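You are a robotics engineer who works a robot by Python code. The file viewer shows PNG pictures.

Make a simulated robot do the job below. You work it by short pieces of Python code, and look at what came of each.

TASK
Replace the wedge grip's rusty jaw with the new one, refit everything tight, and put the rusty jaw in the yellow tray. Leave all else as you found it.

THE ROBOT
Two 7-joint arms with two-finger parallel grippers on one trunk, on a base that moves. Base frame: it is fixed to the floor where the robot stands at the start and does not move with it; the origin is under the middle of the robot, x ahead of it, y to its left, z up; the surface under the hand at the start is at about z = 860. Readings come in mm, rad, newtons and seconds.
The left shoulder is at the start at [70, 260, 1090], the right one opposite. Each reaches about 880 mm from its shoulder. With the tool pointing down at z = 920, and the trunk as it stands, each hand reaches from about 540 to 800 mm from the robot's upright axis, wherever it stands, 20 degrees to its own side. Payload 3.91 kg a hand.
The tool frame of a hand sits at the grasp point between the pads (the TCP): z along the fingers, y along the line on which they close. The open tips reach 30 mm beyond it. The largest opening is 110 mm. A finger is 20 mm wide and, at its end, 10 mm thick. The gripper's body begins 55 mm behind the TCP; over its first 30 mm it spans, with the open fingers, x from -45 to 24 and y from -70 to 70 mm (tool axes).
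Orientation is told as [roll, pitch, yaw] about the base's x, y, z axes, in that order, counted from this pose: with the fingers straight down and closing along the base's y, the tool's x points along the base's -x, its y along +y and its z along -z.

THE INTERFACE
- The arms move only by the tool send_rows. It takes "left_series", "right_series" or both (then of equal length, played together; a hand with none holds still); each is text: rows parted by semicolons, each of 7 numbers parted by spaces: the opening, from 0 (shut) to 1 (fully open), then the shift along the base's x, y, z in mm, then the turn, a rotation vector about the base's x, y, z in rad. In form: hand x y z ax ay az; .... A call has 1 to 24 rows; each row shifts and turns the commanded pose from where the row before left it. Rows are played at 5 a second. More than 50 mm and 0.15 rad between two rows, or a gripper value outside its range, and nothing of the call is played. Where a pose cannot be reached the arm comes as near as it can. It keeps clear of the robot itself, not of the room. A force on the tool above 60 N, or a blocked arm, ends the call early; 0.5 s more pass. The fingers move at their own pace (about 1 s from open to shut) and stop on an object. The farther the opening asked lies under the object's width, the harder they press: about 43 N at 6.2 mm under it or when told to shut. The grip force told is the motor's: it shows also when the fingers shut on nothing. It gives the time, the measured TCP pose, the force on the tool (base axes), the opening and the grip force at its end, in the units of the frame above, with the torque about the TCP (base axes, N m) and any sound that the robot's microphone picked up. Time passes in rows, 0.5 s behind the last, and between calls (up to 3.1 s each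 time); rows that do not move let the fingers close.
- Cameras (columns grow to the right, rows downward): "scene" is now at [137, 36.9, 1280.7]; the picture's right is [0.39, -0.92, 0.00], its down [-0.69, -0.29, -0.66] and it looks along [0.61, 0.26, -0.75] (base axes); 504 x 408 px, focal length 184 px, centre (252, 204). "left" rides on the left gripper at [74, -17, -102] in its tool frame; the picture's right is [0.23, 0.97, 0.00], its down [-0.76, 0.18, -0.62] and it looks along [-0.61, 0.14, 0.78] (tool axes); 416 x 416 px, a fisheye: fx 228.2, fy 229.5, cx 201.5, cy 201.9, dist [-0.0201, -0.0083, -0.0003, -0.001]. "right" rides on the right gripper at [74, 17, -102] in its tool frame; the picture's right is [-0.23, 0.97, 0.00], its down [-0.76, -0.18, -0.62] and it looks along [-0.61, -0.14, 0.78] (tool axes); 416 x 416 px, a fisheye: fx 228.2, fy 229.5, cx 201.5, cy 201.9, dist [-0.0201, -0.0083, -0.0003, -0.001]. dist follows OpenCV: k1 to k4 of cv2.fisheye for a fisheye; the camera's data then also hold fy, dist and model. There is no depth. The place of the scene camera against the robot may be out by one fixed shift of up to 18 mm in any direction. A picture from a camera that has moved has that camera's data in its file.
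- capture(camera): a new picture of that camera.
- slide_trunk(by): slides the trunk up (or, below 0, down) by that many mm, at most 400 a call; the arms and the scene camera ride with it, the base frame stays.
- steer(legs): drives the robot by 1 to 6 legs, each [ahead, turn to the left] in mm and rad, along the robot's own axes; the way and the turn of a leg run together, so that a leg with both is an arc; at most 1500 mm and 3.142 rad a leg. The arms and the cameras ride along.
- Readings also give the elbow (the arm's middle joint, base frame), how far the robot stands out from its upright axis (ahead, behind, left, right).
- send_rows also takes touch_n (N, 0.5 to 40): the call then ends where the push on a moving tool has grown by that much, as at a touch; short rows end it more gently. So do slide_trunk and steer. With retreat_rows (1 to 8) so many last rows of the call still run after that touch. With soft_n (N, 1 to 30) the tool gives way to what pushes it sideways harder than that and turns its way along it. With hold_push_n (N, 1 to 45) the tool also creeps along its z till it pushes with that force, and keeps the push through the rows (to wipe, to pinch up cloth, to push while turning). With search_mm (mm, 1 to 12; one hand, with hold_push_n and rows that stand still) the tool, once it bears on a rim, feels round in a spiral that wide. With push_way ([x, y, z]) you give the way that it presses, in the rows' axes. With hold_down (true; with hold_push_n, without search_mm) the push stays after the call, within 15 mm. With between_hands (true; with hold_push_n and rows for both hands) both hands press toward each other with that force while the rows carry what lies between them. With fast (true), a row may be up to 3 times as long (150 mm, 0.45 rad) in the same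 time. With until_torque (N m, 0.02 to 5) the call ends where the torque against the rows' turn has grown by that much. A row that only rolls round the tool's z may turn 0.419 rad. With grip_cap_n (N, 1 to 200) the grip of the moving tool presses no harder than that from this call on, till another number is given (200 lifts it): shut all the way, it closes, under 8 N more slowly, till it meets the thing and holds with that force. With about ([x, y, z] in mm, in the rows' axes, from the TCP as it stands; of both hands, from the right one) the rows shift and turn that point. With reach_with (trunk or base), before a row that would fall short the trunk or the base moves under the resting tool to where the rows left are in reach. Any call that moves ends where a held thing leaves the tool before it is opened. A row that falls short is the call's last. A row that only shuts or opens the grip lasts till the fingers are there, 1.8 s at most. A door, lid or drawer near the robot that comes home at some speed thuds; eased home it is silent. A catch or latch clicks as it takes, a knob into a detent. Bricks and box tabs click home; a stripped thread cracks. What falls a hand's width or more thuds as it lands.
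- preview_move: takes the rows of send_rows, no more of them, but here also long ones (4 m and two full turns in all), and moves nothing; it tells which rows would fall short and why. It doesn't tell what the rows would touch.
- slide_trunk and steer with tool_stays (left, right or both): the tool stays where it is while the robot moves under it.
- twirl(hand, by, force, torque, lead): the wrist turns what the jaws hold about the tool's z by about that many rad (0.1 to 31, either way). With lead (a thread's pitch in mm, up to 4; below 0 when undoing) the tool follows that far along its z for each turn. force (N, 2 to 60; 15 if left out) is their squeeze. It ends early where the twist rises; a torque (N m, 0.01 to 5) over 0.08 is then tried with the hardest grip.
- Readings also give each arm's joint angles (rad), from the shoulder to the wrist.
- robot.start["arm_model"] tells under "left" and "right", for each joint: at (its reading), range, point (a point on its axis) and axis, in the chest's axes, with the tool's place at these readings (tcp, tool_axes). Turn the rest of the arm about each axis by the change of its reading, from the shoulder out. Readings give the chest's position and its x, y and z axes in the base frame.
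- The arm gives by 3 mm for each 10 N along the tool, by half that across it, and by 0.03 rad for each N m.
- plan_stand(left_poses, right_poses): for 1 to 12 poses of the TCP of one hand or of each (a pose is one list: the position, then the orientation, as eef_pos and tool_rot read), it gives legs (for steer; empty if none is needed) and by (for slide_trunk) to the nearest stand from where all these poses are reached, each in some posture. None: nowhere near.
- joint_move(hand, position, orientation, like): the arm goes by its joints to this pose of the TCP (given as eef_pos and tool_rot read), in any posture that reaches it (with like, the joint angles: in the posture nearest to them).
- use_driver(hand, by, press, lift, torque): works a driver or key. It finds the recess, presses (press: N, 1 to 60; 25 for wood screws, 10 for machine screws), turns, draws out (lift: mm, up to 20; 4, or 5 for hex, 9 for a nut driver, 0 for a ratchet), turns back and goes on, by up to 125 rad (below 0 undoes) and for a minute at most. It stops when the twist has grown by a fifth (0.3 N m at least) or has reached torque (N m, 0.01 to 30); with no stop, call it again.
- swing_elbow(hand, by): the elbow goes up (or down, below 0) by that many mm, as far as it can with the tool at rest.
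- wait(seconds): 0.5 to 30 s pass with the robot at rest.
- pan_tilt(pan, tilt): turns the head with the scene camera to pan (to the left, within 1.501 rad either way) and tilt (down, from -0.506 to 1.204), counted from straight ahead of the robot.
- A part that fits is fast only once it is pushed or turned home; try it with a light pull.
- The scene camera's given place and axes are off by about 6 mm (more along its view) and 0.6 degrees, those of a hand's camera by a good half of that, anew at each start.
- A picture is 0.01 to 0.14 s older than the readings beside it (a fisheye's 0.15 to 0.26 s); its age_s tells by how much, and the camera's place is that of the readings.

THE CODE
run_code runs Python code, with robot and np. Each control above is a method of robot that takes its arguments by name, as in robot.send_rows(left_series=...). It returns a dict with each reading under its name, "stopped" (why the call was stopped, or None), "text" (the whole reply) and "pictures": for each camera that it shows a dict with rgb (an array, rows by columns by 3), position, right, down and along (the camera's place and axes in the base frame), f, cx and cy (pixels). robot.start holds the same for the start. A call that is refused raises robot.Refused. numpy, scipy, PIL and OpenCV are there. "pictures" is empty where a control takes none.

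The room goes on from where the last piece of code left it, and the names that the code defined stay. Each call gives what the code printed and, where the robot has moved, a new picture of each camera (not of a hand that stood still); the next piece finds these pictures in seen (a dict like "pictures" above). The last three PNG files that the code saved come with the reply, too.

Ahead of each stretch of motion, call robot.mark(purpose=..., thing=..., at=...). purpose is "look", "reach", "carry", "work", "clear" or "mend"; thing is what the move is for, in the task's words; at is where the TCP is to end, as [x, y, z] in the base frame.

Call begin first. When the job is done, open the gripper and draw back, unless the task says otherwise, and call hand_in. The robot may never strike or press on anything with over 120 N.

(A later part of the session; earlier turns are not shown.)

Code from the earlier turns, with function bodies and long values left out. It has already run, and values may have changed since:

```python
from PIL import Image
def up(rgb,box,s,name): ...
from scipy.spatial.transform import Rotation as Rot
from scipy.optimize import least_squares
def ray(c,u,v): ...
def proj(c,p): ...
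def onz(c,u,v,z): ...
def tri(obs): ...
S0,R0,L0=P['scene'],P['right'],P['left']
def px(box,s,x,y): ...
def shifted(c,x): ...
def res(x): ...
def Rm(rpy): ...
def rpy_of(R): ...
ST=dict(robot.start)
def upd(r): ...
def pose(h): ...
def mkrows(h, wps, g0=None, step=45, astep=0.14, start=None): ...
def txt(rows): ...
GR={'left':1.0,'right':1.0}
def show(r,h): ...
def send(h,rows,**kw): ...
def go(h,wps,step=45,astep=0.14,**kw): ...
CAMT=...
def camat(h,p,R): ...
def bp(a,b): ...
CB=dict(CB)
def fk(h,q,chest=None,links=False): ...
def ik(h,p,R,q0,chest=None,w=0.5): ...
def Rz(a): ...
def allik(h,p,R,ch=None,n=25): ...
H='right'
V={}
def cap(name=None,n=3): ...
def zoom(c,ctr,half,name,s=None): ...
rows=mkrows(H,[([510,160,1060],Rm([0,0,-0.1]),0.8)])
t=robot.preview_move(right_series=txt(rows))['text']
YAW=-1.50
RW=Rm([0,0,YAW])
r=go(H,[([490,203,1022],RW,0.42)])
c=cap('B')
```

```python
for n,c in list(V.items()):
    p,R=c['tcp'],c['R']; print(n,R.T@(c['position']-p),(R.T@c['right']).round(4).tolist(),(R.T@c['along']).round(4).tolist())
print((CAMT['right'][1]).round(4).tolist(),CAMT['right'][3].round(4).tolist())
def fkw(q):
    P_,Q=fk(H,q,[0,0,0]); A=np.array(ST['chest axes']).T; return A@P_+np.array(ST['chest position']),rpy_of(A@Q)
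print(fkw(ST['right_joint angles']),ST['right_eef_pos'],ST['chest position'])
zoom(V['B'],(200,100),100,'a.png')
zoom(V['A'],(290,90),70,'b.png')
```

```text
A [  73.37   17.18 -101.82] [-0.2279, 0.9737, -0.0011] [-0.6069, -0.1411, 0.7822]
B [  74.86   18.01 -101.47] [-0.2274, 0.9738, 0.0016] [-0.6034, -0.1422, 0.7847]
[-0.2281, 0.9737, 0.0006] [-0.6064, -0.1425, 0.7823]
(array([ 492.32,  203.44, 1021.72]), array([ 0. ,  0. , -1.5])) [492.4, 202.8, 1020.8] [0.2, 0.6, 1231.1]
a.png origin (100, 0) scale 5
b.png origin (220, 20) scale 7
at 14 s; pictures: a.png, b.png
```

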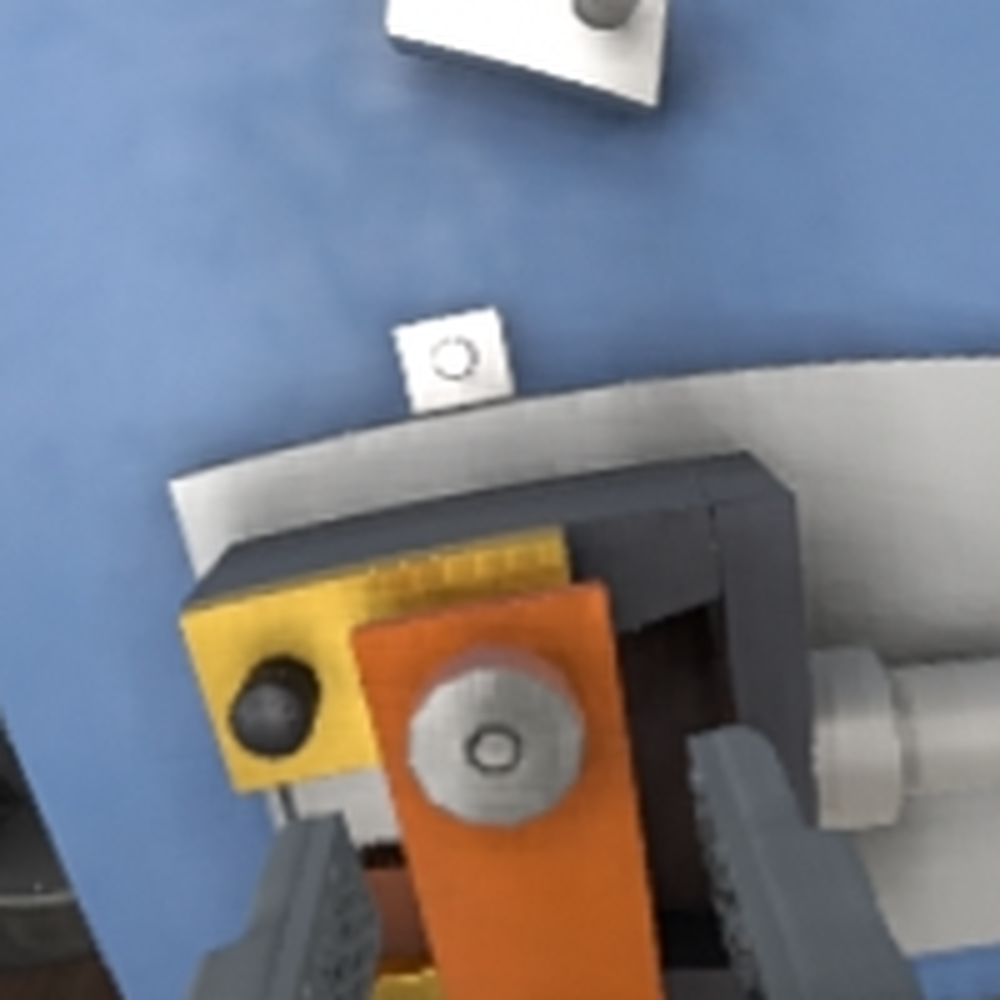

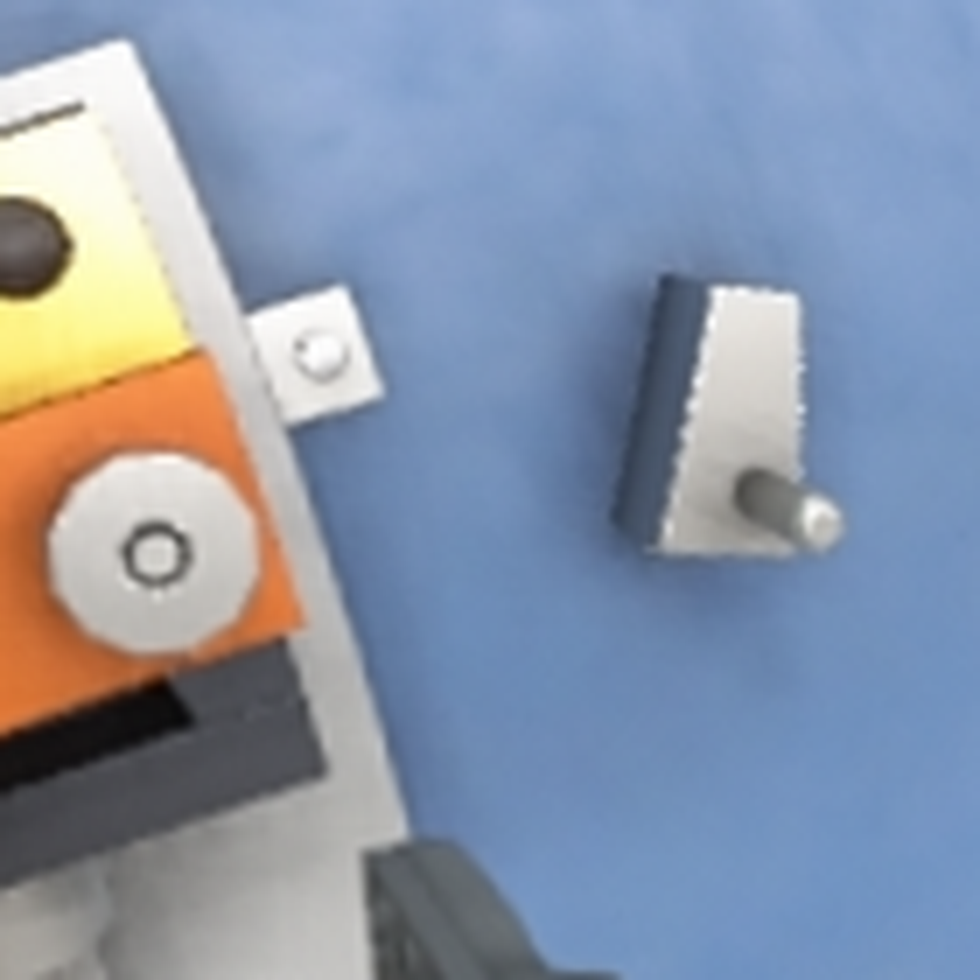

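```python
rt=np.array([-0.2275,0.9738,0.]);al=np.array([-0.6055,-0.1415,0.7832]); rt/=np.linalg.norm(rt); al-=rt*(al@rt); al/=np.linalg.norm(al)
MN=np.stack([rt,np.cross(al,rt),al],1); CN=np.array([73.9,17.25,-101.7])
def tool_of(c):
    Rc=np.stack([c['right'],c['down'],c['along']],1); U,_,Vt=np.linalg.svd(Rc); R=U@Vt@MN.T
    return c['position']-R@CN,R
V['0']=dict(R0); V['0']['gap']=110
for n,c in V.items(): p,R=tool_of(c); print(n,p,rpy_of(R).round(4).tolist())
def cal(c,x=None):
    x=CX if x is None else x
    p,R=tool_of(c); M=R@Rot.from_rotvec(x[3:6]).as_matrix()@MN; d=dict(c); d['position']=p+R@(CN+x[:3]); d['right'],d['down'],d['along']=M[:,0],M[:,1],M[:,2]; return d
OBS=[]
def add(view,org,s,**k):
    for n,(x,y) in k.items(): OBS.append((view,n,np.array(px(org,s,x,y))))
add('A',(90,-3),5,nutL=(762,511),nutR=(303,696),plateFL=(743,143),plateFR=(138,411),barFL=(798,364),barBL=(867,566),barFR=(196,619),barBR=(289,787),yLFI=(534,260),yLFO=(718,194),yRFO=(150,451),yRFI=(305,362),bodyBL=(884,668),tab=(879,368),tabF=(897,319),tabB=(925,399))
add('B',(95,76),5,nutL=(518,369),nutR=(604,781),plateFL=(194,102),barFL=(377,248),barBL=(631,203),yLFO=(206,236),yLFI=(261,413),bodyBL=(820,112))
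add('B',(100,0),5,tab=(455,358),tabF=(391,328),tabB=(495,307),jN1=(386,35),jW1=(658,105))
add('A',(220,20),7,jN1=(711,288),jW1=(655,550))
add('0',(256,50),6,nutR=(513,570),nutL=(843,505),plateFR=(113,145),plateFL=(695,95),barFR=(393,449),barBR=(401,648),barFL=(853,378),yRFO=(297,224),yRFI=(472,204),yLFI=(657,185),yLFO=(780,184),bodyBL=(745,620))
FING=[('B',-23.1,px((95,76),5,366,434)),('B',23.1,px((95,76),5,716,357)),('A',-44,px((90,-3),5,236,866)),('A',44,px((90,-3),5,912,722))]
def bundle(usef=True,verbose=True):
    global CX,PT
    names=sorted({n for _,n,_ in OBS if sum(1 for o in OBS if o[1]==n)>1})
    X0=[tri([(V[v],*uv) for v,m,uv in OBS if m==n])[0] for n in names]
    def res(x):
        C={v:cal(V[v],x) for v in {o[0] for o in OBS}|{f[0] for f in FING}}; X=x[8:].reshape(-1,3); o=[]
        for v,n,uv in OBS:
            if n in names: o.append((proj(C[v],X[names.index(n)])-uv)/0.4)
        for v,y,uv in FING:
            p,R=tool_of(V[v]); o.append((proj(C[v],p+R@np.array([x[6],y,x[7]]))-uv)/0.5*usef)
        o+= [x[:3]/2.5,x[3:6]/0.005,[(x[6]-8)/4,(x[7]-30)/3]]
        return np.concatenate(o)
    s=least_squares(res,np.concatenate([np.zeros(6),[8,30],np.ravel(X0)]),loss='soft_l1')
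    CX=s.x[:6]; PT=dict(zip(names,s.x[8:].reshape(-1,3)))
    sd=np.sqrt(np.diag(np.linalg.inv(s.jac.T@s.jac)))
    print('mount',CX[:3],CX[3:]*57.3,'tip',s.x[6:8],'sd',sd[:3],'rms',np.sqrt(np.mean(s.fun**2)))
    if verbose:
        for i,n in enumerate(names): print(n,PT[n],sd[8+3*i:11+3*i])
    return s
s=bundle(False); s=bundle(True); print(s.fun.round(1))
```

```text
A [ 509.8   160.81 1061.54] [-0.0073, 0.0012, -0.1003]
B [ 492.98  204.07 1020.39] [0.002, -0.0003, -1.5019]
0 [ 456.52  -33.58 1063.61] [-0.0009, -0.0013, -0.0007]
mount [1.14 2.41 0.02] [ 0.36 -0.78  0.32] tip [ 8. 30.] sd [1.56 0.75 2.5 ] rms 1.8825784015244236
barBL [512.67 223.22 948.87] [0.38 0.38 3.04]
barBR [520.14  96.49 951.08] [0.74 0.54 2.77]
barFL [470.87 221.41 945.67] [0.49 0.46 2.87]
barFR [478.69  94.31 949.46] [0.71 0.53 2.66]
bodyBL [550.97 226.12 914.1 ] [0.58 0.65 3.3 ]
jN1 [490.08 331.03 874.39] [0.93 1.97 5.96]
jW1 [539.72 304.95 883.21] [0.83 1.26 5.34]
nutL [491.82 204.61 964.55] [0.38 0.43 2.78]
nutR [497.62 113.34 965.43] [0.56 0.6  2.83]
plateFL [421.67 239.11 864.06] [1.14 0.96 3.23]
plateFR [433.24  69.45 867.35] [1.13 0.65 2.73]
tab [490.   253.98 861.68] [0.76 0.62 4.69]
tabB [500.76 264.19 862.03] [0.61 0.7  4.75]
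tabF [477.55 263.32 859.2 ] [0.77 0.7  4.55]
yLFI [436.21 181.08 917.87] [0.83 0.49 2.8 ]
yLFO [433.95 221.33 917.71] [0.78 0.63 2.86]
yRFI [440.19 129.13 920.84] [0.79 0.53 2.66]
yRFO [443.16  89.41 920.15] [0.97 0.58 2.65]
mount [-1.1   0.2  -0.57] [ 0.   -0.15  0.24] tip [ 8.08 30.58] sd [1.08 0.72 2.03] rms 2.7648075719566045
barBL [511.89 222.72 949.01] [0.47 0.38 2.64]
barBR [519.94  95.95 950.66] [0.71 0.49 2.23]
barFL [470.36 221.24 946.71] [0.44 0.57 2.36]
barFR [478.53  93.74 949.43] [0.67 0.47 2.16]
bodyBL [550.27 226.02 914.06] [0.54 0.58 2.62]
jN1 [489.23 331.8  873.71] [0.86 1.77 5.17]
jW1 [539.32 305.6  881.72] [0.84 1.17 4.57]
nutL [491.44 204.04 964.9 ] [0.59 0.4  2.28]
nutR [497.88 112.85 964.65] [0.58 0.44 2.22]
plateFL [420.71 239.85 864.52] [0.87 0.92 2.65]
plateFR [432.28  69.33 867.37] [0.88 0.59 2.31]
tab [489.29 254.36 859.95] [0.71 0.59 4.  ]
tabB [500.11 264.66 860.26] [0.58 0.66 4.03]
tabF [476.72 263.81 857.37] [0.65 0.65 3.82]
yLFI [435.65 181.15 918.12] [0.8  0.77 2.39]
yLFO [433.42 221.47 918.37] [0.71 0.7  2.37]
yRFI [439.71 128.65 921.49] [0.71 0.49 2.19]
yRFO [442.73  88.98 920.37] [0.94 0.54 2.2 ]
[  0.1  -1.3  -0.3  -0.6   4.3  -0.5  -0.   -0.2   2.7  -0.2   0.2  -1.3
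  -0.   -0.2  -0.   -0.3   2.3  -3.1   3.6  -1.5  -0.2  -1.3  -0.   -0.3
  -1.5   0.7  -0.3   1.4  -0.1   0.1  -0.3   0.8   2.5   0.3  14.3   0.1
   1.5   1.1   0.2   0.7   0.7   0.3   1.6   1.1   7.1   1.6  -0.7  -0.8
  -0.8  -0.3  -0.1  -0.   -0.5  -0.3  -1.   -0.5  -0.9  -0.4  -0.9   5.4
  -0.6   8.7   0.4  -0.5   0.5  -0.5  -0.    0.2  -0.1  -1.   -0.    0.3
  -0.    0.3  -0.9  -0.3  -0.2   1.5  -0.1   0.4  -0.3  -0.4  -0.3  -0.3
   0.3   0.6  -6.1  -0.3  -8.7   1.1  -0.3  -1.2 -14.3   1.8  -0.4   0.1
  -0.2   0.   -0.5   0.9   0.    0.2]
at 14 s; pictures: none, as the robot has not moved
```

```python
for v,n,uv in OBS:
    if n in PT:
        e_=proj(cal(V[v]),PT[n])-uv
        if np.abs(e_).max()>0.5: print(v,n,uv,e_)
def overlay(c,pts_,ctr,half,name,s=None,lines=[]):
    from PIL import ImageDraw
    s=s or max(2,int(1000/(2*half))); x0=int(round(ctr[0]-half));y0=int(round(ctr[1]-half))
    im=Image.fromarray(c['rgb']).crop((x0,y0,x0+2*half,y0+2*half)).resize((2*half*s,2*half*s),Image.LANCZOS); d=ImageDraw.Draw(im); cc=cal(c)
    f=lambda p:((proj(cc,p)-[x0,y0]+0.5)*s)
    for p in pts_:
        x,y=f(p); d.line([x-6,y,x+6,y],fill=(255,0,255)); d.line([x,y-6,x,y+6],fill=(255,0,255))
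    for L in lines:
        L=np.array(L,float); L=np.concatenate([np.linspace(L[i],L[i+1],6) for i in range(len(L)-1)]); d.line([tuple(q) for q in f(L)],fill=(0,255,0))
    im.save(name); print(name,'origin',(x0,y0),'scale',s)
overlay(V['0'],PT.values(),(336,130),80,'a.png')
overlay(V['A'],PT.values(),(200,100),100,'b.png')
overlay(V['B'],PT.values(),(200,150),100,'c.png')
```

```text
A nutL [241.9  98.7] [ 0.02 -0.52]
A plateFL [238.1  25.1] [ 1.74 -0.21]
A barFL [249.1  69.3] [ 1.06 -0.08]
A barBL [262.9 109.7] [ 0.1  -0.51]
A yLFI [196.3  48.5] [ 0.94 -1.22]
A yLFO [233.1  35.3] [ 1.42 -0.6 ]
A yRFO [119.5  86.7] [-0.07 -0.53]
A bodyBL [266.3 130.1] [-0.59  0.28]
A tab [265.3  70.1] [-0.14  0.54]
B nutL [198.1 149.3] [0.99 0.11]
B nutR [215.3 231.7] [5.72 0.06]
B plateFL [133.3  95.9] [0.6  0.45]
B yLFO [135.7 122.7] [0.64 0.43]
B yLFI [146.7 158.1] [2.82 0.64]
A jN1 [321.07  60.64] [-0.36  2.18]
A jW1 [313.07  98.07] [-0.23  3.48]
0 yRFO [305.    86.83] [-0.07  0.58]
a.png origin (256, 50) scale 6
b.png origin (100, 0) scale 5
c.png origin (100, 50) scale 5
at 14 s; pictures: a.png, b.png, c.png
```

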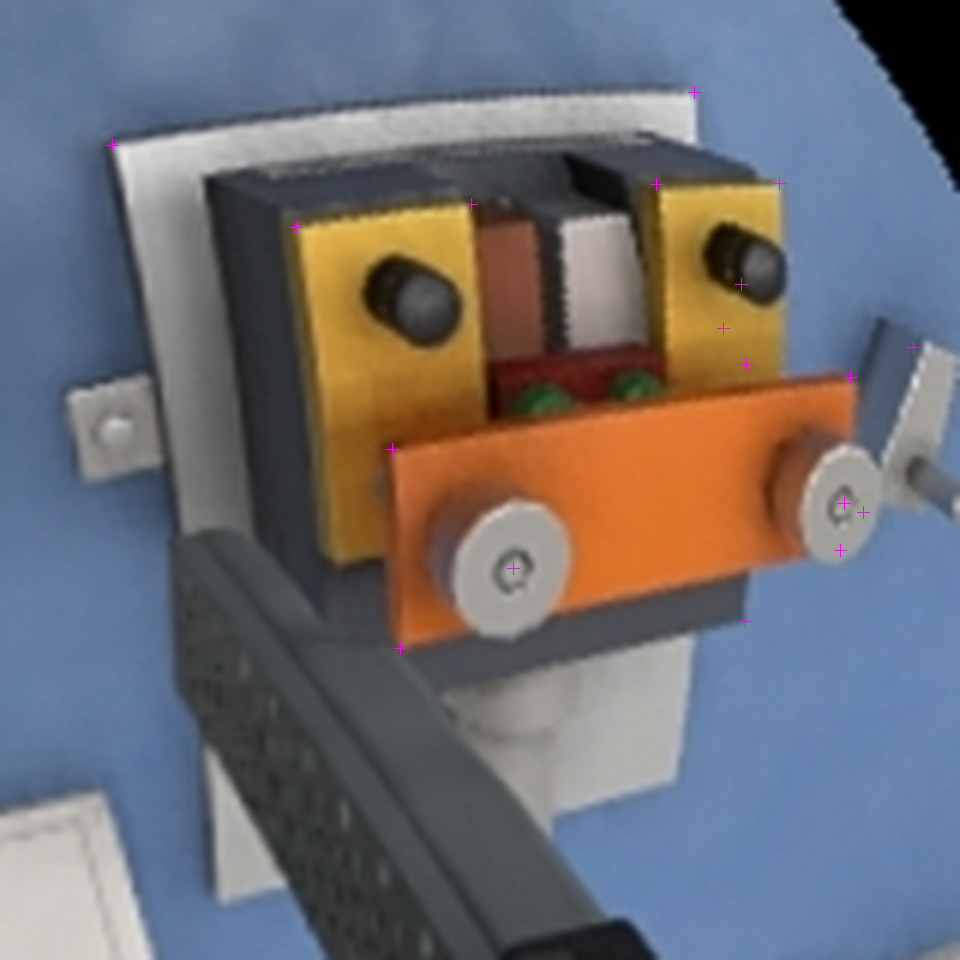

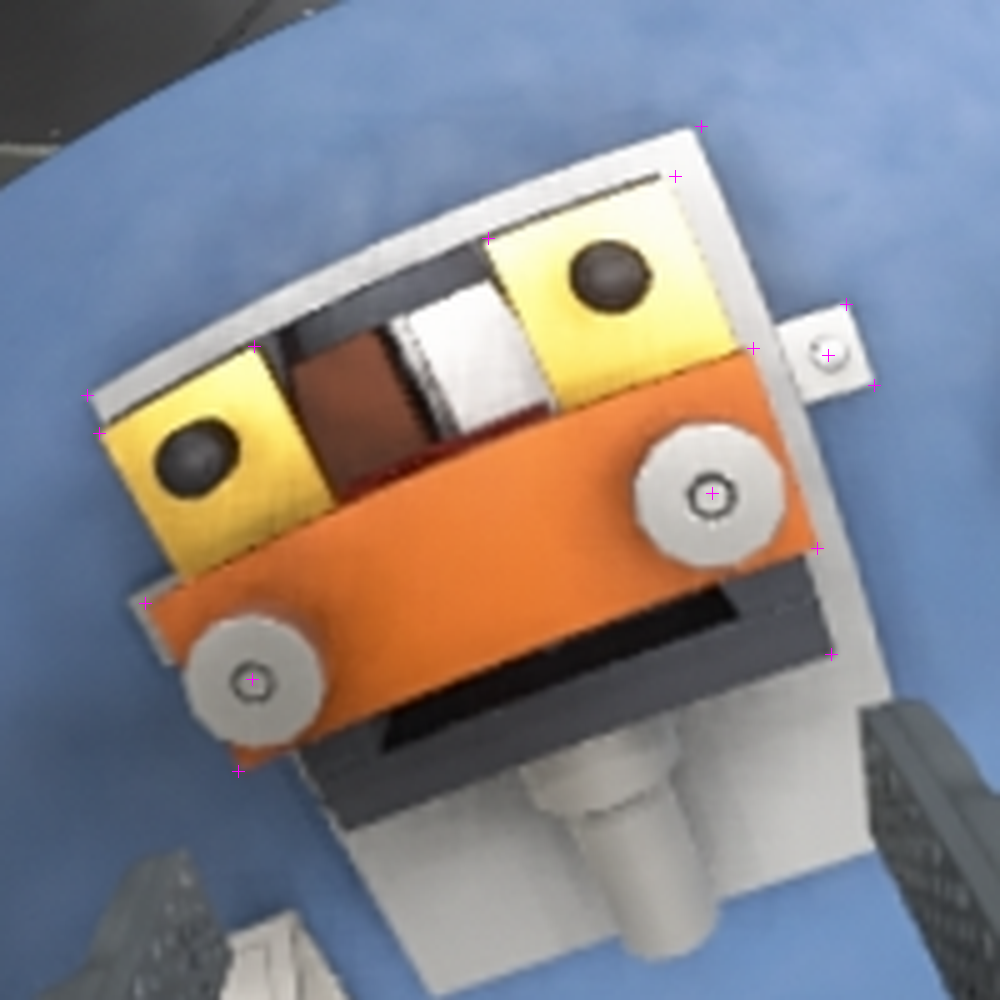

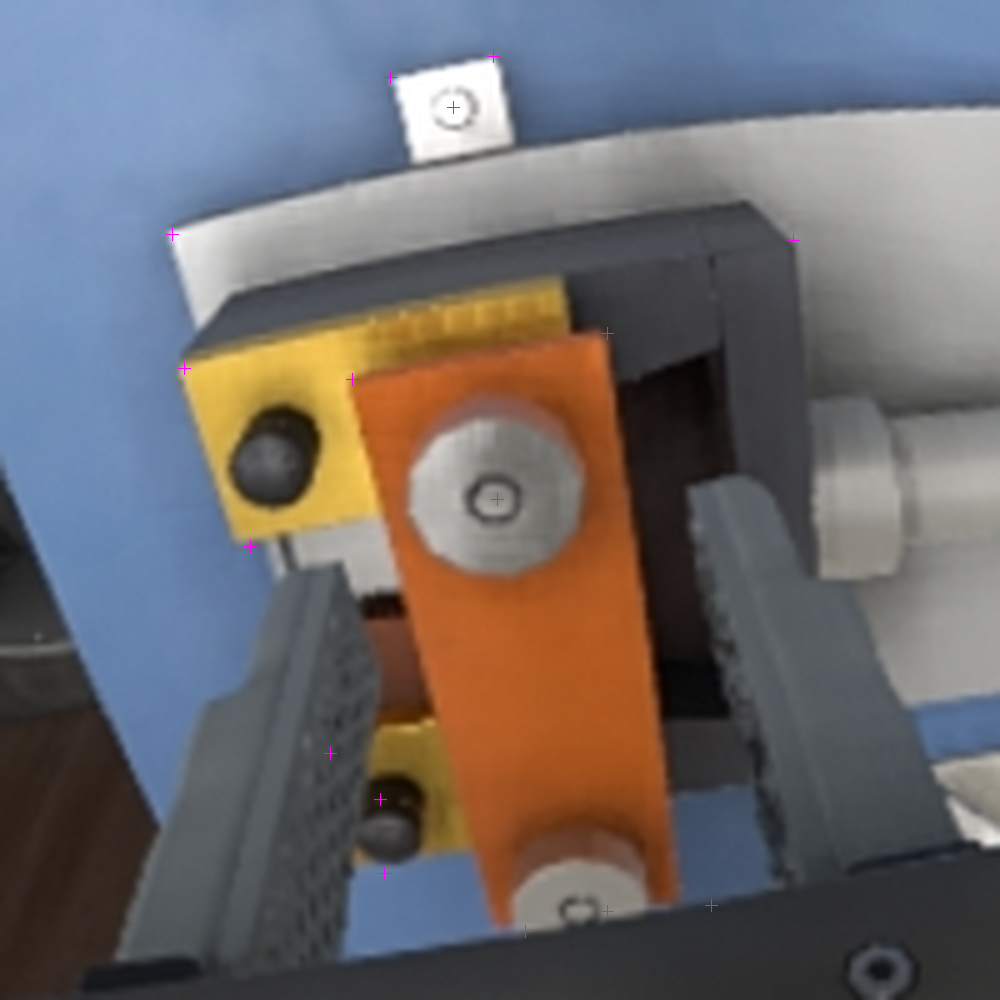

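```python
r=robot.capture(camera='right'); print(r['text'],r['taken'])
c=cap('B2'); print(tool_of(c)[0],rpy_of(tool_of(c)[1]).round(4).tolist(),c['age_s'])
print(np.abs(c['rgb'].astype(float)-V['B']['rgb']).mean(),np.abs(seen['right']['rgb'].astype(float)-V['B']['rgb']).mean() if 'right' in seen else None)
overlay(V['B2'],PT.values(),(200,150),100,'c.png')
```

```text
taken 
[ 492.98  204.07 1020.39] [0.002, -0.0003, -1.5019] 0.235
2.7475325906065087 1.8686301929240632
c.png origin (100, 50) scale 5
at 14 s; pictures: c.png
```

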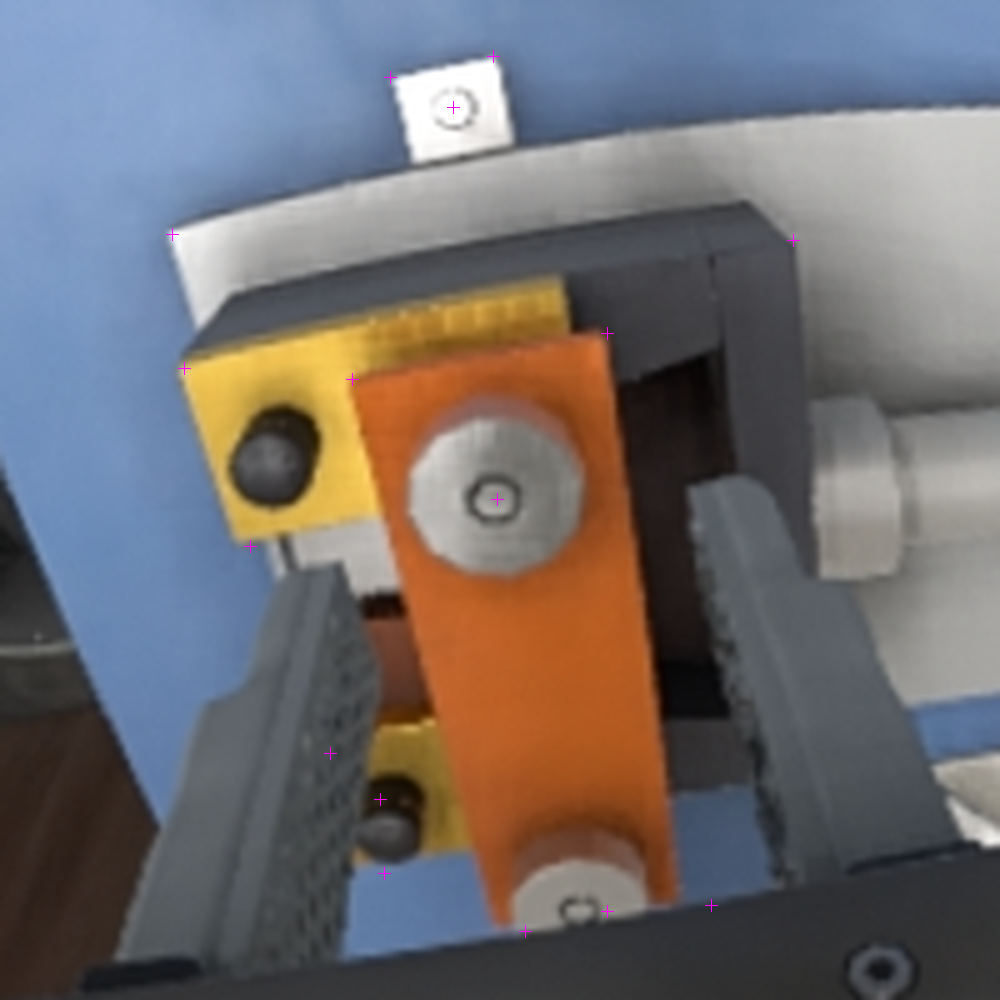

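```python
r=upd(robot.wait(seconds=0.5)); show(r,H); print(r['text'])
c=cap('B2'); print(tool_of(c)[0],rpy_of(tool_of(c)[1]).round(4).tolist(),c['age_s'])
overlay(V['B2'],PT.values(),(200,150),100,'c.png')
```

```text
right t 14.3 stop None pos [492.3, 202.5, 1020.8] rot [0.003, -0.003, -1.5] F [-0.1, 0.7, 0.5] T [0.02, -0.01, 0.03] gap 46.0 gf 0.1 {'left_mean force': [0.09, -0.03, -0.37], 'right_mean force': [-0.07, 0.3, 0.11]}
t: 14.3
left_eef_pos: [180.5, 606.7, 1280.2]
left_tool_rot: [0.0, 0.001, 0.522]
left_wrist_force: [0.4, -0.1, 0.7]
left_mean force: [0.09, -0.03, -0.37]
left_wrist_torque: [0.02, -0.04, -0.01]
left_finger_gap: 110.1
left_grip_force: 0.1
left_joint angles: [-0.333, 2.557, 0.426, 1.637, -1.353, 0.897, 2.136]
left_elbow: [-50.8, 501.1, 1526.6]
right_eef_pos: [492.3, 202.5, 1020.8]
right_tool_rot: [0.003, -0.003, -1.5]
right_wrist_force: [-0.1, 0.7, 0.5]
right_mean force: [-0.07, 0.3, 0.11]
right_wrist_torque: [0.02, -0.01, 0.03]
right_finger_gap: 46.0
right_grip_force: 0.1
right_joint angles: [1.944, 0.119, -1.99, 1.635, -1.178, 0.344, -1.187]
right_elbow: [507.7, -28.4, 1359.2]
trunk travel left (down, up): [-740.0, 200.0]
robot x, y, heading: [2.6, -1.0, 0.519]
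stands out: [599.0, 284.0, 539.0, 344.0]
chest position: [0.1, 0.6, 1231.1]
chest axes: [[0.8676, 0.4973, -0.0002], [-0.4973, 0.8676, -0.0002], [0.0001, 0.0003, 1.0]]
head pan, tilt: [-0.248, 0.949]
[ 492.01  202.47 1019.98] [0.0033, -0.0018, -1.4968] 0.246
c.png origin (100, 50) scale 5
at 14 s; pictures: scene, c.png
```

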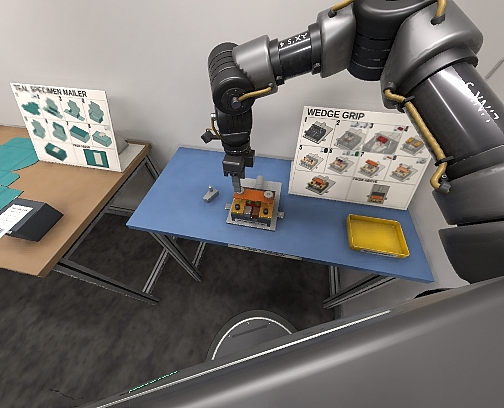

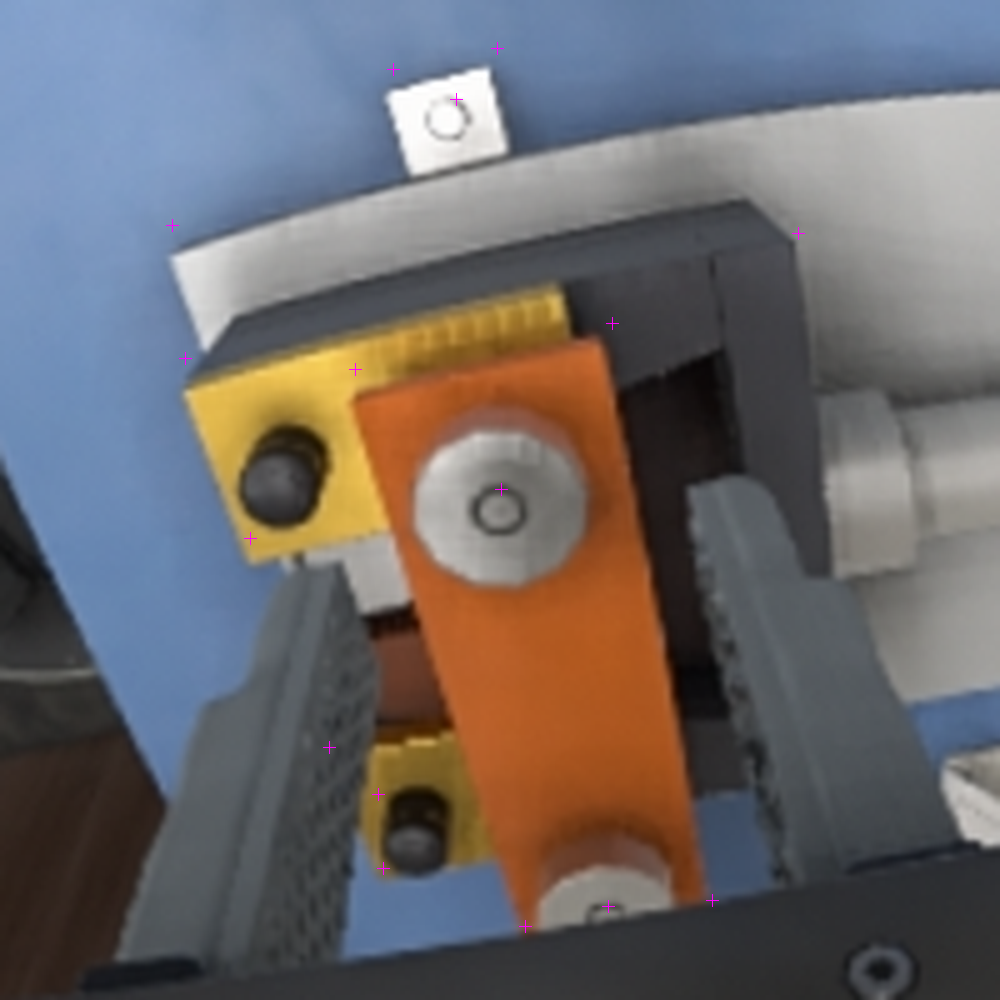

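```python
OBS=[o for o in OBS if o[0]!='B']
add('B2',(100,50),5,nutL=(499,510),nutR=(606,918),plateFL=(171,256),barFL=(353,399),barBL=(603,337),yLFO=(185,391),yLFI=(251,564),bodyBL=(795,241),tab=(447,119),tabF=(385,93),tabB=(489,67),yRFO=(381,880))
V['0']['tcp']=np.array(robot.start['right_eef_pos']);V['0']['R']=Rm(robot.start['right_tool_rot'])
def tool_cam(c):
    Rc=np.stack([c['right'],c['down'],c['along']],1); U,_,Vt=np.linalg.svd(Rc); R=U@Vt@MN.T
    return c['position']-R@CN,R
def tool_of(c):
    p,R=tool_cam(c)
    p=0.4*p+0.6*c['tcp']; R=Rot.from_matrix([R,c['R']]).mean().as_matrix()
    d=c.get('dp',np.zeros(6))
    return p+d[:3],Rot.from_rotvec(d[3:]).as_matrix()@R
FREE={'A':(5,0.03),'0':(1.5,0.003)}
def bundle(verbose=True):
    global CX,PT,TIP
    names=sorted({n for _,n,_ in OBS if sum(1 for o in OBS if o[1]==n)>1})
    views=sorted({o[0] for o in OBS}); nv=len(views)
    X0=[tri([(V[v],*uv) for v,m,uv in OBS if m==n])[0] for n in names]
    def res(x):
        D=x[8:8+6*nv].reshape(-1,6); o=[]
        for i,v in enumerate(views):
            V[v]['dp']=D[i]; sp,sr=FREE.get(v,(0.4,0.0015)); o+=[D[i,:3]/sp,D[i,3:]/sr]
        C={v:cal(V[v],x) for v in set(views)|{f[0] for f in FING}}; X=x[8+6*nv:].reshape(-1,3)
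        for v,n,uv in OBS:
            if n in names: o.append((proj(C[v],X[names.index(n)])-uv)/0.4)
        for v,y,uv in FING:
            p,R=tool_of(V[v]); o.append((proj(C[v],p+R@np.array([x[6],y,x[7]]))-uv)/0.5)
        o+= [x[:3]/2.5,x[3:6]/0.005,[(x[6]-8)/4,(x[7]-30)/1]]
        return np.concatenate(o)
    s=least_squares(res,np.concatenate([np.zeros(6),[8,30],np.zeros(6*nv),np.ravel(X0)]),loss='soft_l1',x_scale='jac'); res(s.x)
    CX=s.x[:6]; PT=dict(zip(names,s.x[8+6*nv:].reshape(-1,3))); TIP=s.x[6:8]
    sd=np.sqrt(np.diag(np.linalg.inv(s.jac.T@s.jac)))
    print('mount',CX[:3],CX[3:]*57.3,'tip',s.x[6:8],'sd',sd[:3],'rms',np.sqrt(np.mean(s.fun**2)))
    for v in views: print(v,V[v]['dp'][:3],V[v]['dp'][3:]*57.3)
    if verbose:
        for i,n in enumerate(names): print(n,PT[n],sd[8+6*nv+3*i:11+6*nv+3*i])
    for v,n,uv in OBS:
        if n in PT:
            e_=proj(cal(V[v]),PT[n])-uv
            if np.abs(e_).max()>0.7: print('res',v,n,e_)
    return s
s=bundle(); print(s.fun[-16:])
```

```text
mount [ 0.52 -2.88  4.35] [0.01 0.05 0.14] tip [12.76 29.63] sd [2.07 0.7  1.5 ] rms 0.5470548067145065
0 [-1.02  0.3  -0.61] [-0.02  0.02  0.03]
A [-2.26  0.53  0.75] [ 0.01 -0.27  0.01]
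B2 [ 0.07 -0.02  0.04] [-0.    0.    0.01]
barBL [507.68 221.31 940.56] [0.78 1.74 2.91]
barBR [515.88  93.02 944.46] [0.97 1.26 2.69]
barFL [465.65 217.99 941.63] [0.89 1.75 2.67]
barFR [474.24  90.75 943.4 ] [1.06 1.29 2.63]
bodyBL [547.4  225.46 904.85] [0.83 1.77 3.25]
nutL [487.47 201.75 958.37] [0.72 1.61 2.54]
nutR [494.04 109.92 958.28] [0.83 1.28 2.45]
plateFL [415.77 234.98 861.16] [1.42 2.06 3.43]
plateFR [427.7   66.23 861.06] [1.52 1.42 3.61]
tab [483.5  252.33 855.93] [0.93 2.12 4.18]
tabB [494.64 262.77 855.44] [0.9  2.2  4.32]
tabF [471.18 260.94 855.52] [1.02 2.21 4.16]
yLFI [431.37 177.4  913.53] [1.2  1.59 2.82]
yLFO [428.73 217.25 914.27] [1.2  1.83 2.85]
yRFI [435.12 125.86 915.31] [1.24 1.41 2.85]
yRFO [438.09  86.02 914.17] [1.27 1.33 2.81]
res A barBL [ 0.12 -1.02]
[-2.41 -0.3   1.87  0.23  0.53 -0.66 -1.19  0.83  0.21 -1.15  1.74  0.05
  0.18  0.51  1.19 -0.37]
at 14 s; pictures: none, as the robot has not moved
```

```python
CB['tcp']=np.array([631.4,-139.8,1056.2]); CB['R']=Rm([-0.1,-1.053,0.12]); V['CB']=CB
def tiles(items,name,half=24,s=10):
    im=Image.new('RGB',(len(items)*2*half*s,2*half*s))
    for i,(c,ctr) in enumerate(items):
        x0=int(ctr[0]-half);y0=int(ctr[1]-half); print(name,i,(x0,y0),'xoff',i*2*half*s)
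        im.paste(Image.fromarray(c['rgb']).crop((x0,y0,x0+2*half,y0+2*half)).resize((2*half*s,2*half*s),Image.BICUBIC),(i*2*half*s,0))
    im.save(name)
tiles([(V['0'],(124,188)),(V['0'],(296,154))],'a.png',30,10)
tiles([(CB,(124,188)),(CB,(296,154))],'b.png',30,10)
tiles([(V['B2'],(164,178)),(V['B2'],(248,162))],'c.png',30,10)
```

```text
a.png 0 (94, 158) xoff 0
a.png 1 (266, 124) xoff 600
b.png 0 (94, 158) xoff 0
b.png 1 (266, 124) xoff 600
c.png 0 (134, 148) xoff 0
c.png 1 (218, 132) xoff 600
at 14 s; pictures: a.png, b.png, c.png
```

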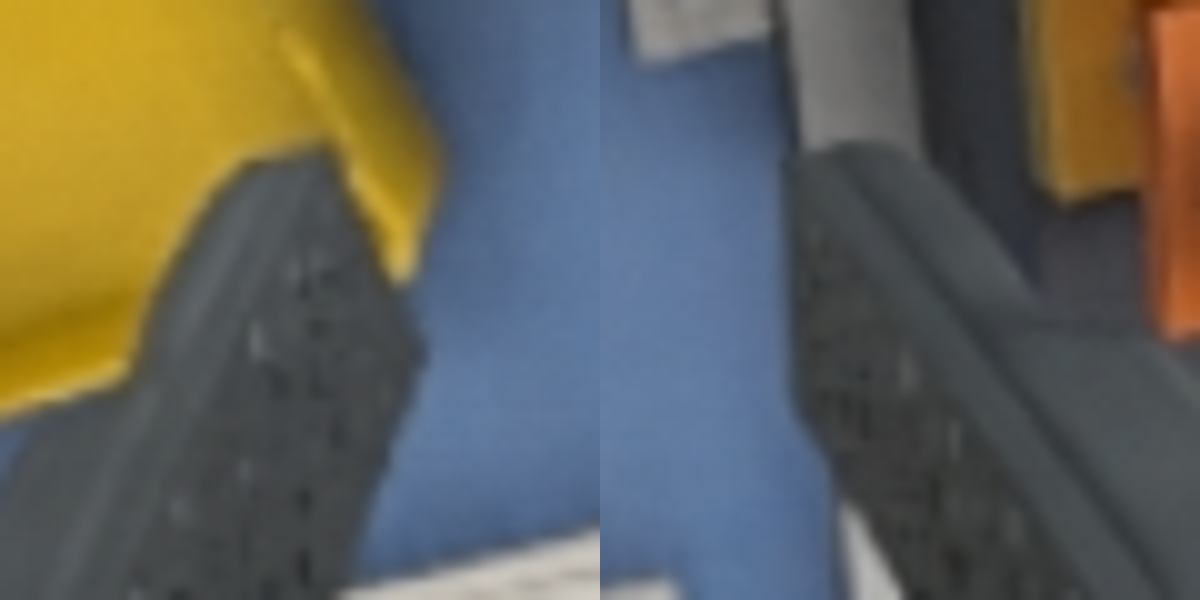

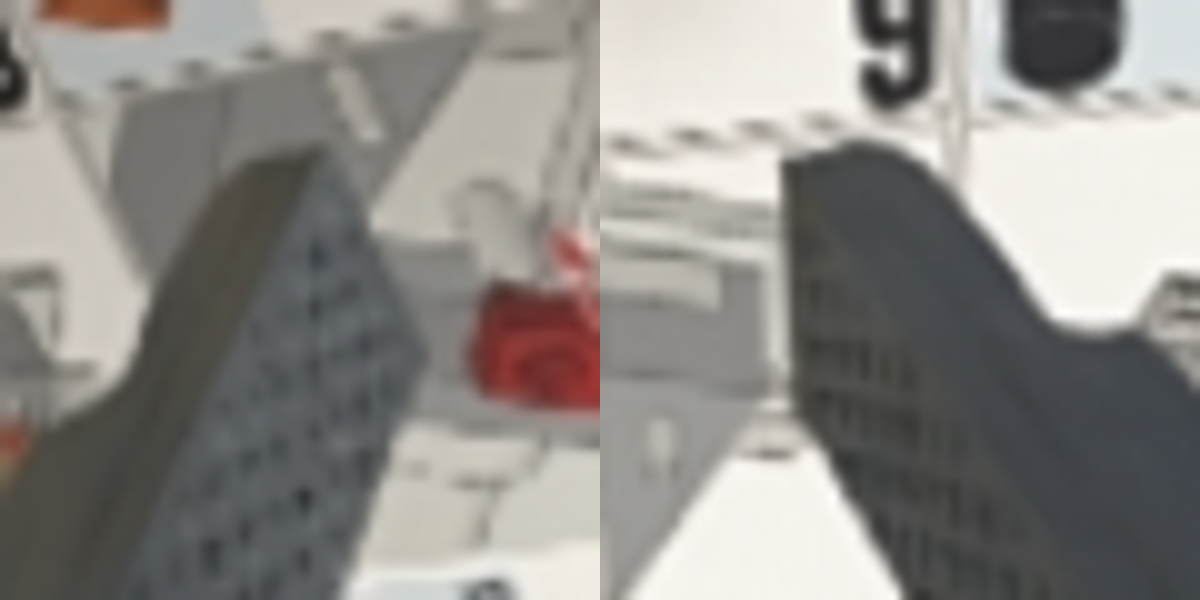

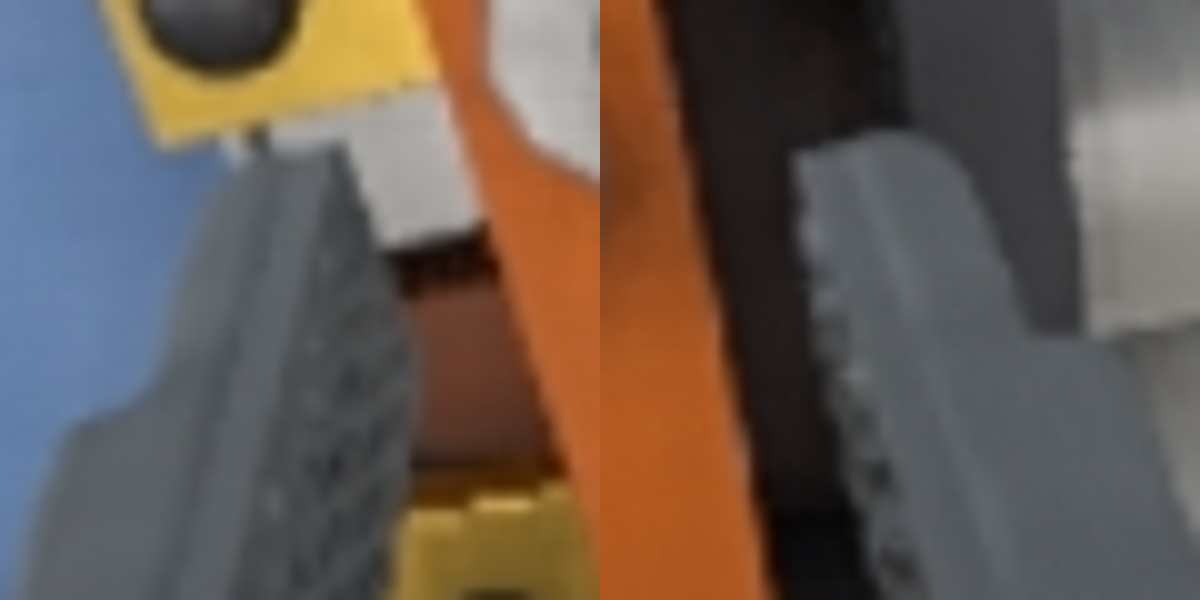

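```python
FING=[('CB',(1,-55),px((94,158),10,325,143)),('CB',(-1,-55),px((94,158),10,428,352)),('CB',(1,55),px((266,124),10,183,157)),('CB',(-1,55),px((266,124),10,197,412)),
('B2',(1,-23.05),px((134,148),10,340,143)),('B2',(-1,-23.05),px((134,148),10,420,368)),('B2',(1,23.05),px((218,132),10,193,152))]
def fres(x):
    o=[]
    for v,(sx,y),uv in FING:
        p,R=tool_of(V[v]); o.append((proj(cal(V[v],x),p+R@np.array([x[6]*sx,y,x[7]]))-uv)/0.4)
    return np.concatenate(o+[x[:3]/2.5,x[3:6]/0.005,[(x[6]-10)/2,(x[7]-30)/0.5]])
s=least_squares(fres,np.r_[np.zeros(6),10,30]); print(s.x[:3],s.x[3:6]*57.3,s.x[6:],s.fun)
CXF=s.x[:6]
for z in (958,962,966): print(onz(cal(V['B2'],CXF),*px((100,50),5,499,510),z),onz(cal(V['B2'],CXF),*px((100,50),5,606,918),z))
print(tri([(cal(V['B2'],CXF),*px((100,50),5,499,510)),(cal(V['0'],CXF),*px((256,50),6,843,505))]))
```

```text
[ 0.39 -1.52 -1.42] [ 0.28 -0.03  0.05] [ 9.57 30.06] [-0.65 -0.34 -1.34  0.71  0.08  0.18 -0.37 -1.05  1.01 -1.13  1.53  0.56
 -0.55  1.15  0.16 -0.61 -0.57  0.97 -0.11  0.19 -0.21  0.11]
[487.6  198.37 958.  ] [494.63 102.89 958.  ]
[487.96 200.29 962.  ] [494.82 107.12 962.  ]
[488.31 202.22 966.  ] [495.   111.35 966.  ]
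(array([487.8 , 201.35, 963.89]), array([0.36, 0.36]))
at 14 s; pictures: none, as the robot has not moved
```

```python
CX=CXF.copy()
for c in V.values(): c.pop('dp',None)
def still(h,n=2,g=None): return [[GR[h] if g is None else g,0,0,0,0,0,0]]*n
def mv(wps,step=45,astep=0.14,n=2,**kw):
    rows=mkrows(H,wps,step=step,astep=astep); rows+=still(H,n,rows[-1][0]); return send(H,rows,**kw)
robot.mark(purpose='reach',thing='left thumb nut',at=[488,201.5,980])
r=mv([([488,201.5,1003],RW,0.33,10),([488,201.5,988],RW,0.32,8)]); c=cap('C')
print(tool_of(c)[0])
overlay(c,[[488,201.5,964]],(205,190),60,'a.png')
```

```text
right t 15.6 stop None pos [488.4, 200.6, 987.3] rot [0.004, 0.0, -1.497] F [-0.3, -0.2, -1.1] T [0.0, 0.01, -0.05] gap 36.0 gf 0.0 {'left_mean force': [0.17, 0.18, -0.32], 'right_mean force': [0.3, 0.24, -0.36]}
[488.43 200.76 987.49]
a.png origin (145, 130) scale 8
at 16 s; pictures: scene, right, a.png
```

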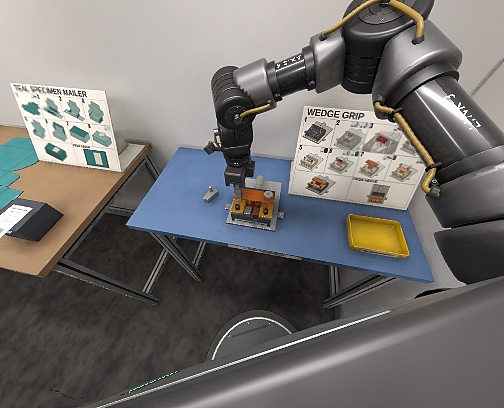

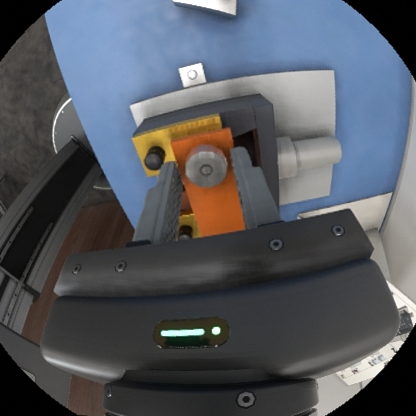

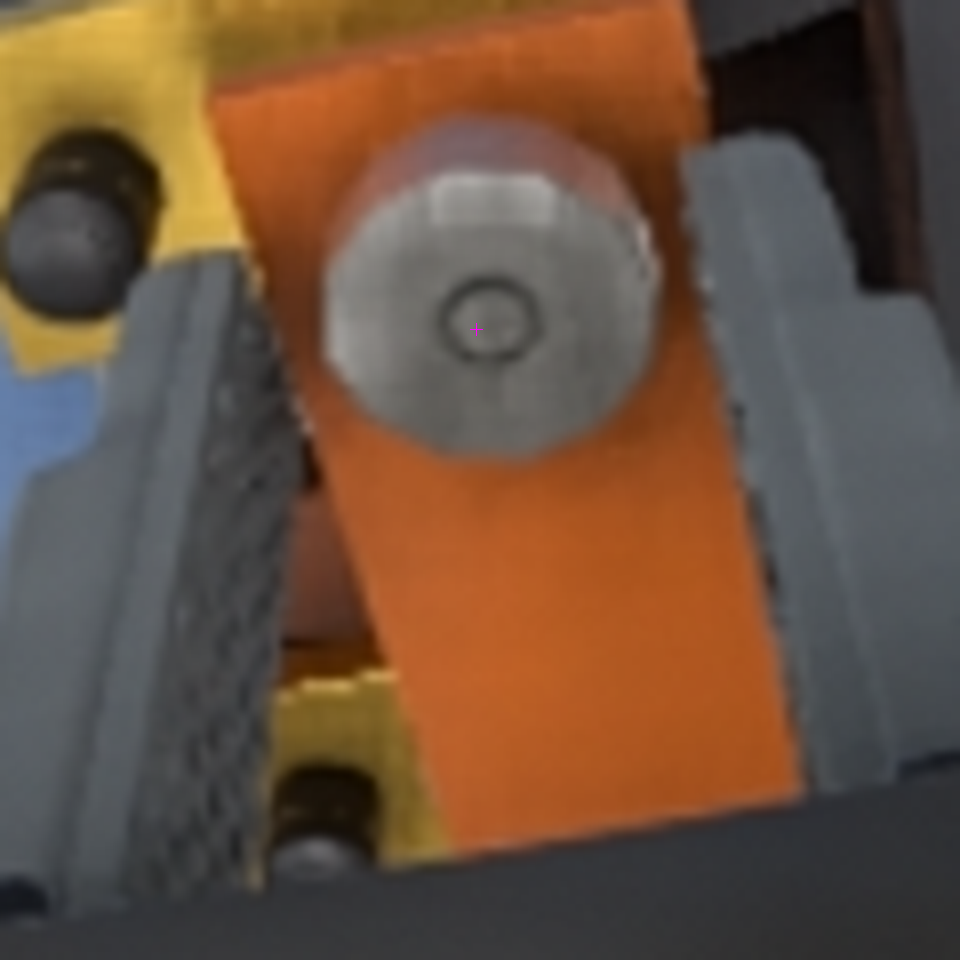

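```python
add('C',(145,130),8,nutL=(489,321),barFL=(212,98))
zoom(V['C'],(230,130),110,'a.png',5)
```

```text
a.png origin (120, 20) scale 5
at 16 s; pictures: a.png
```

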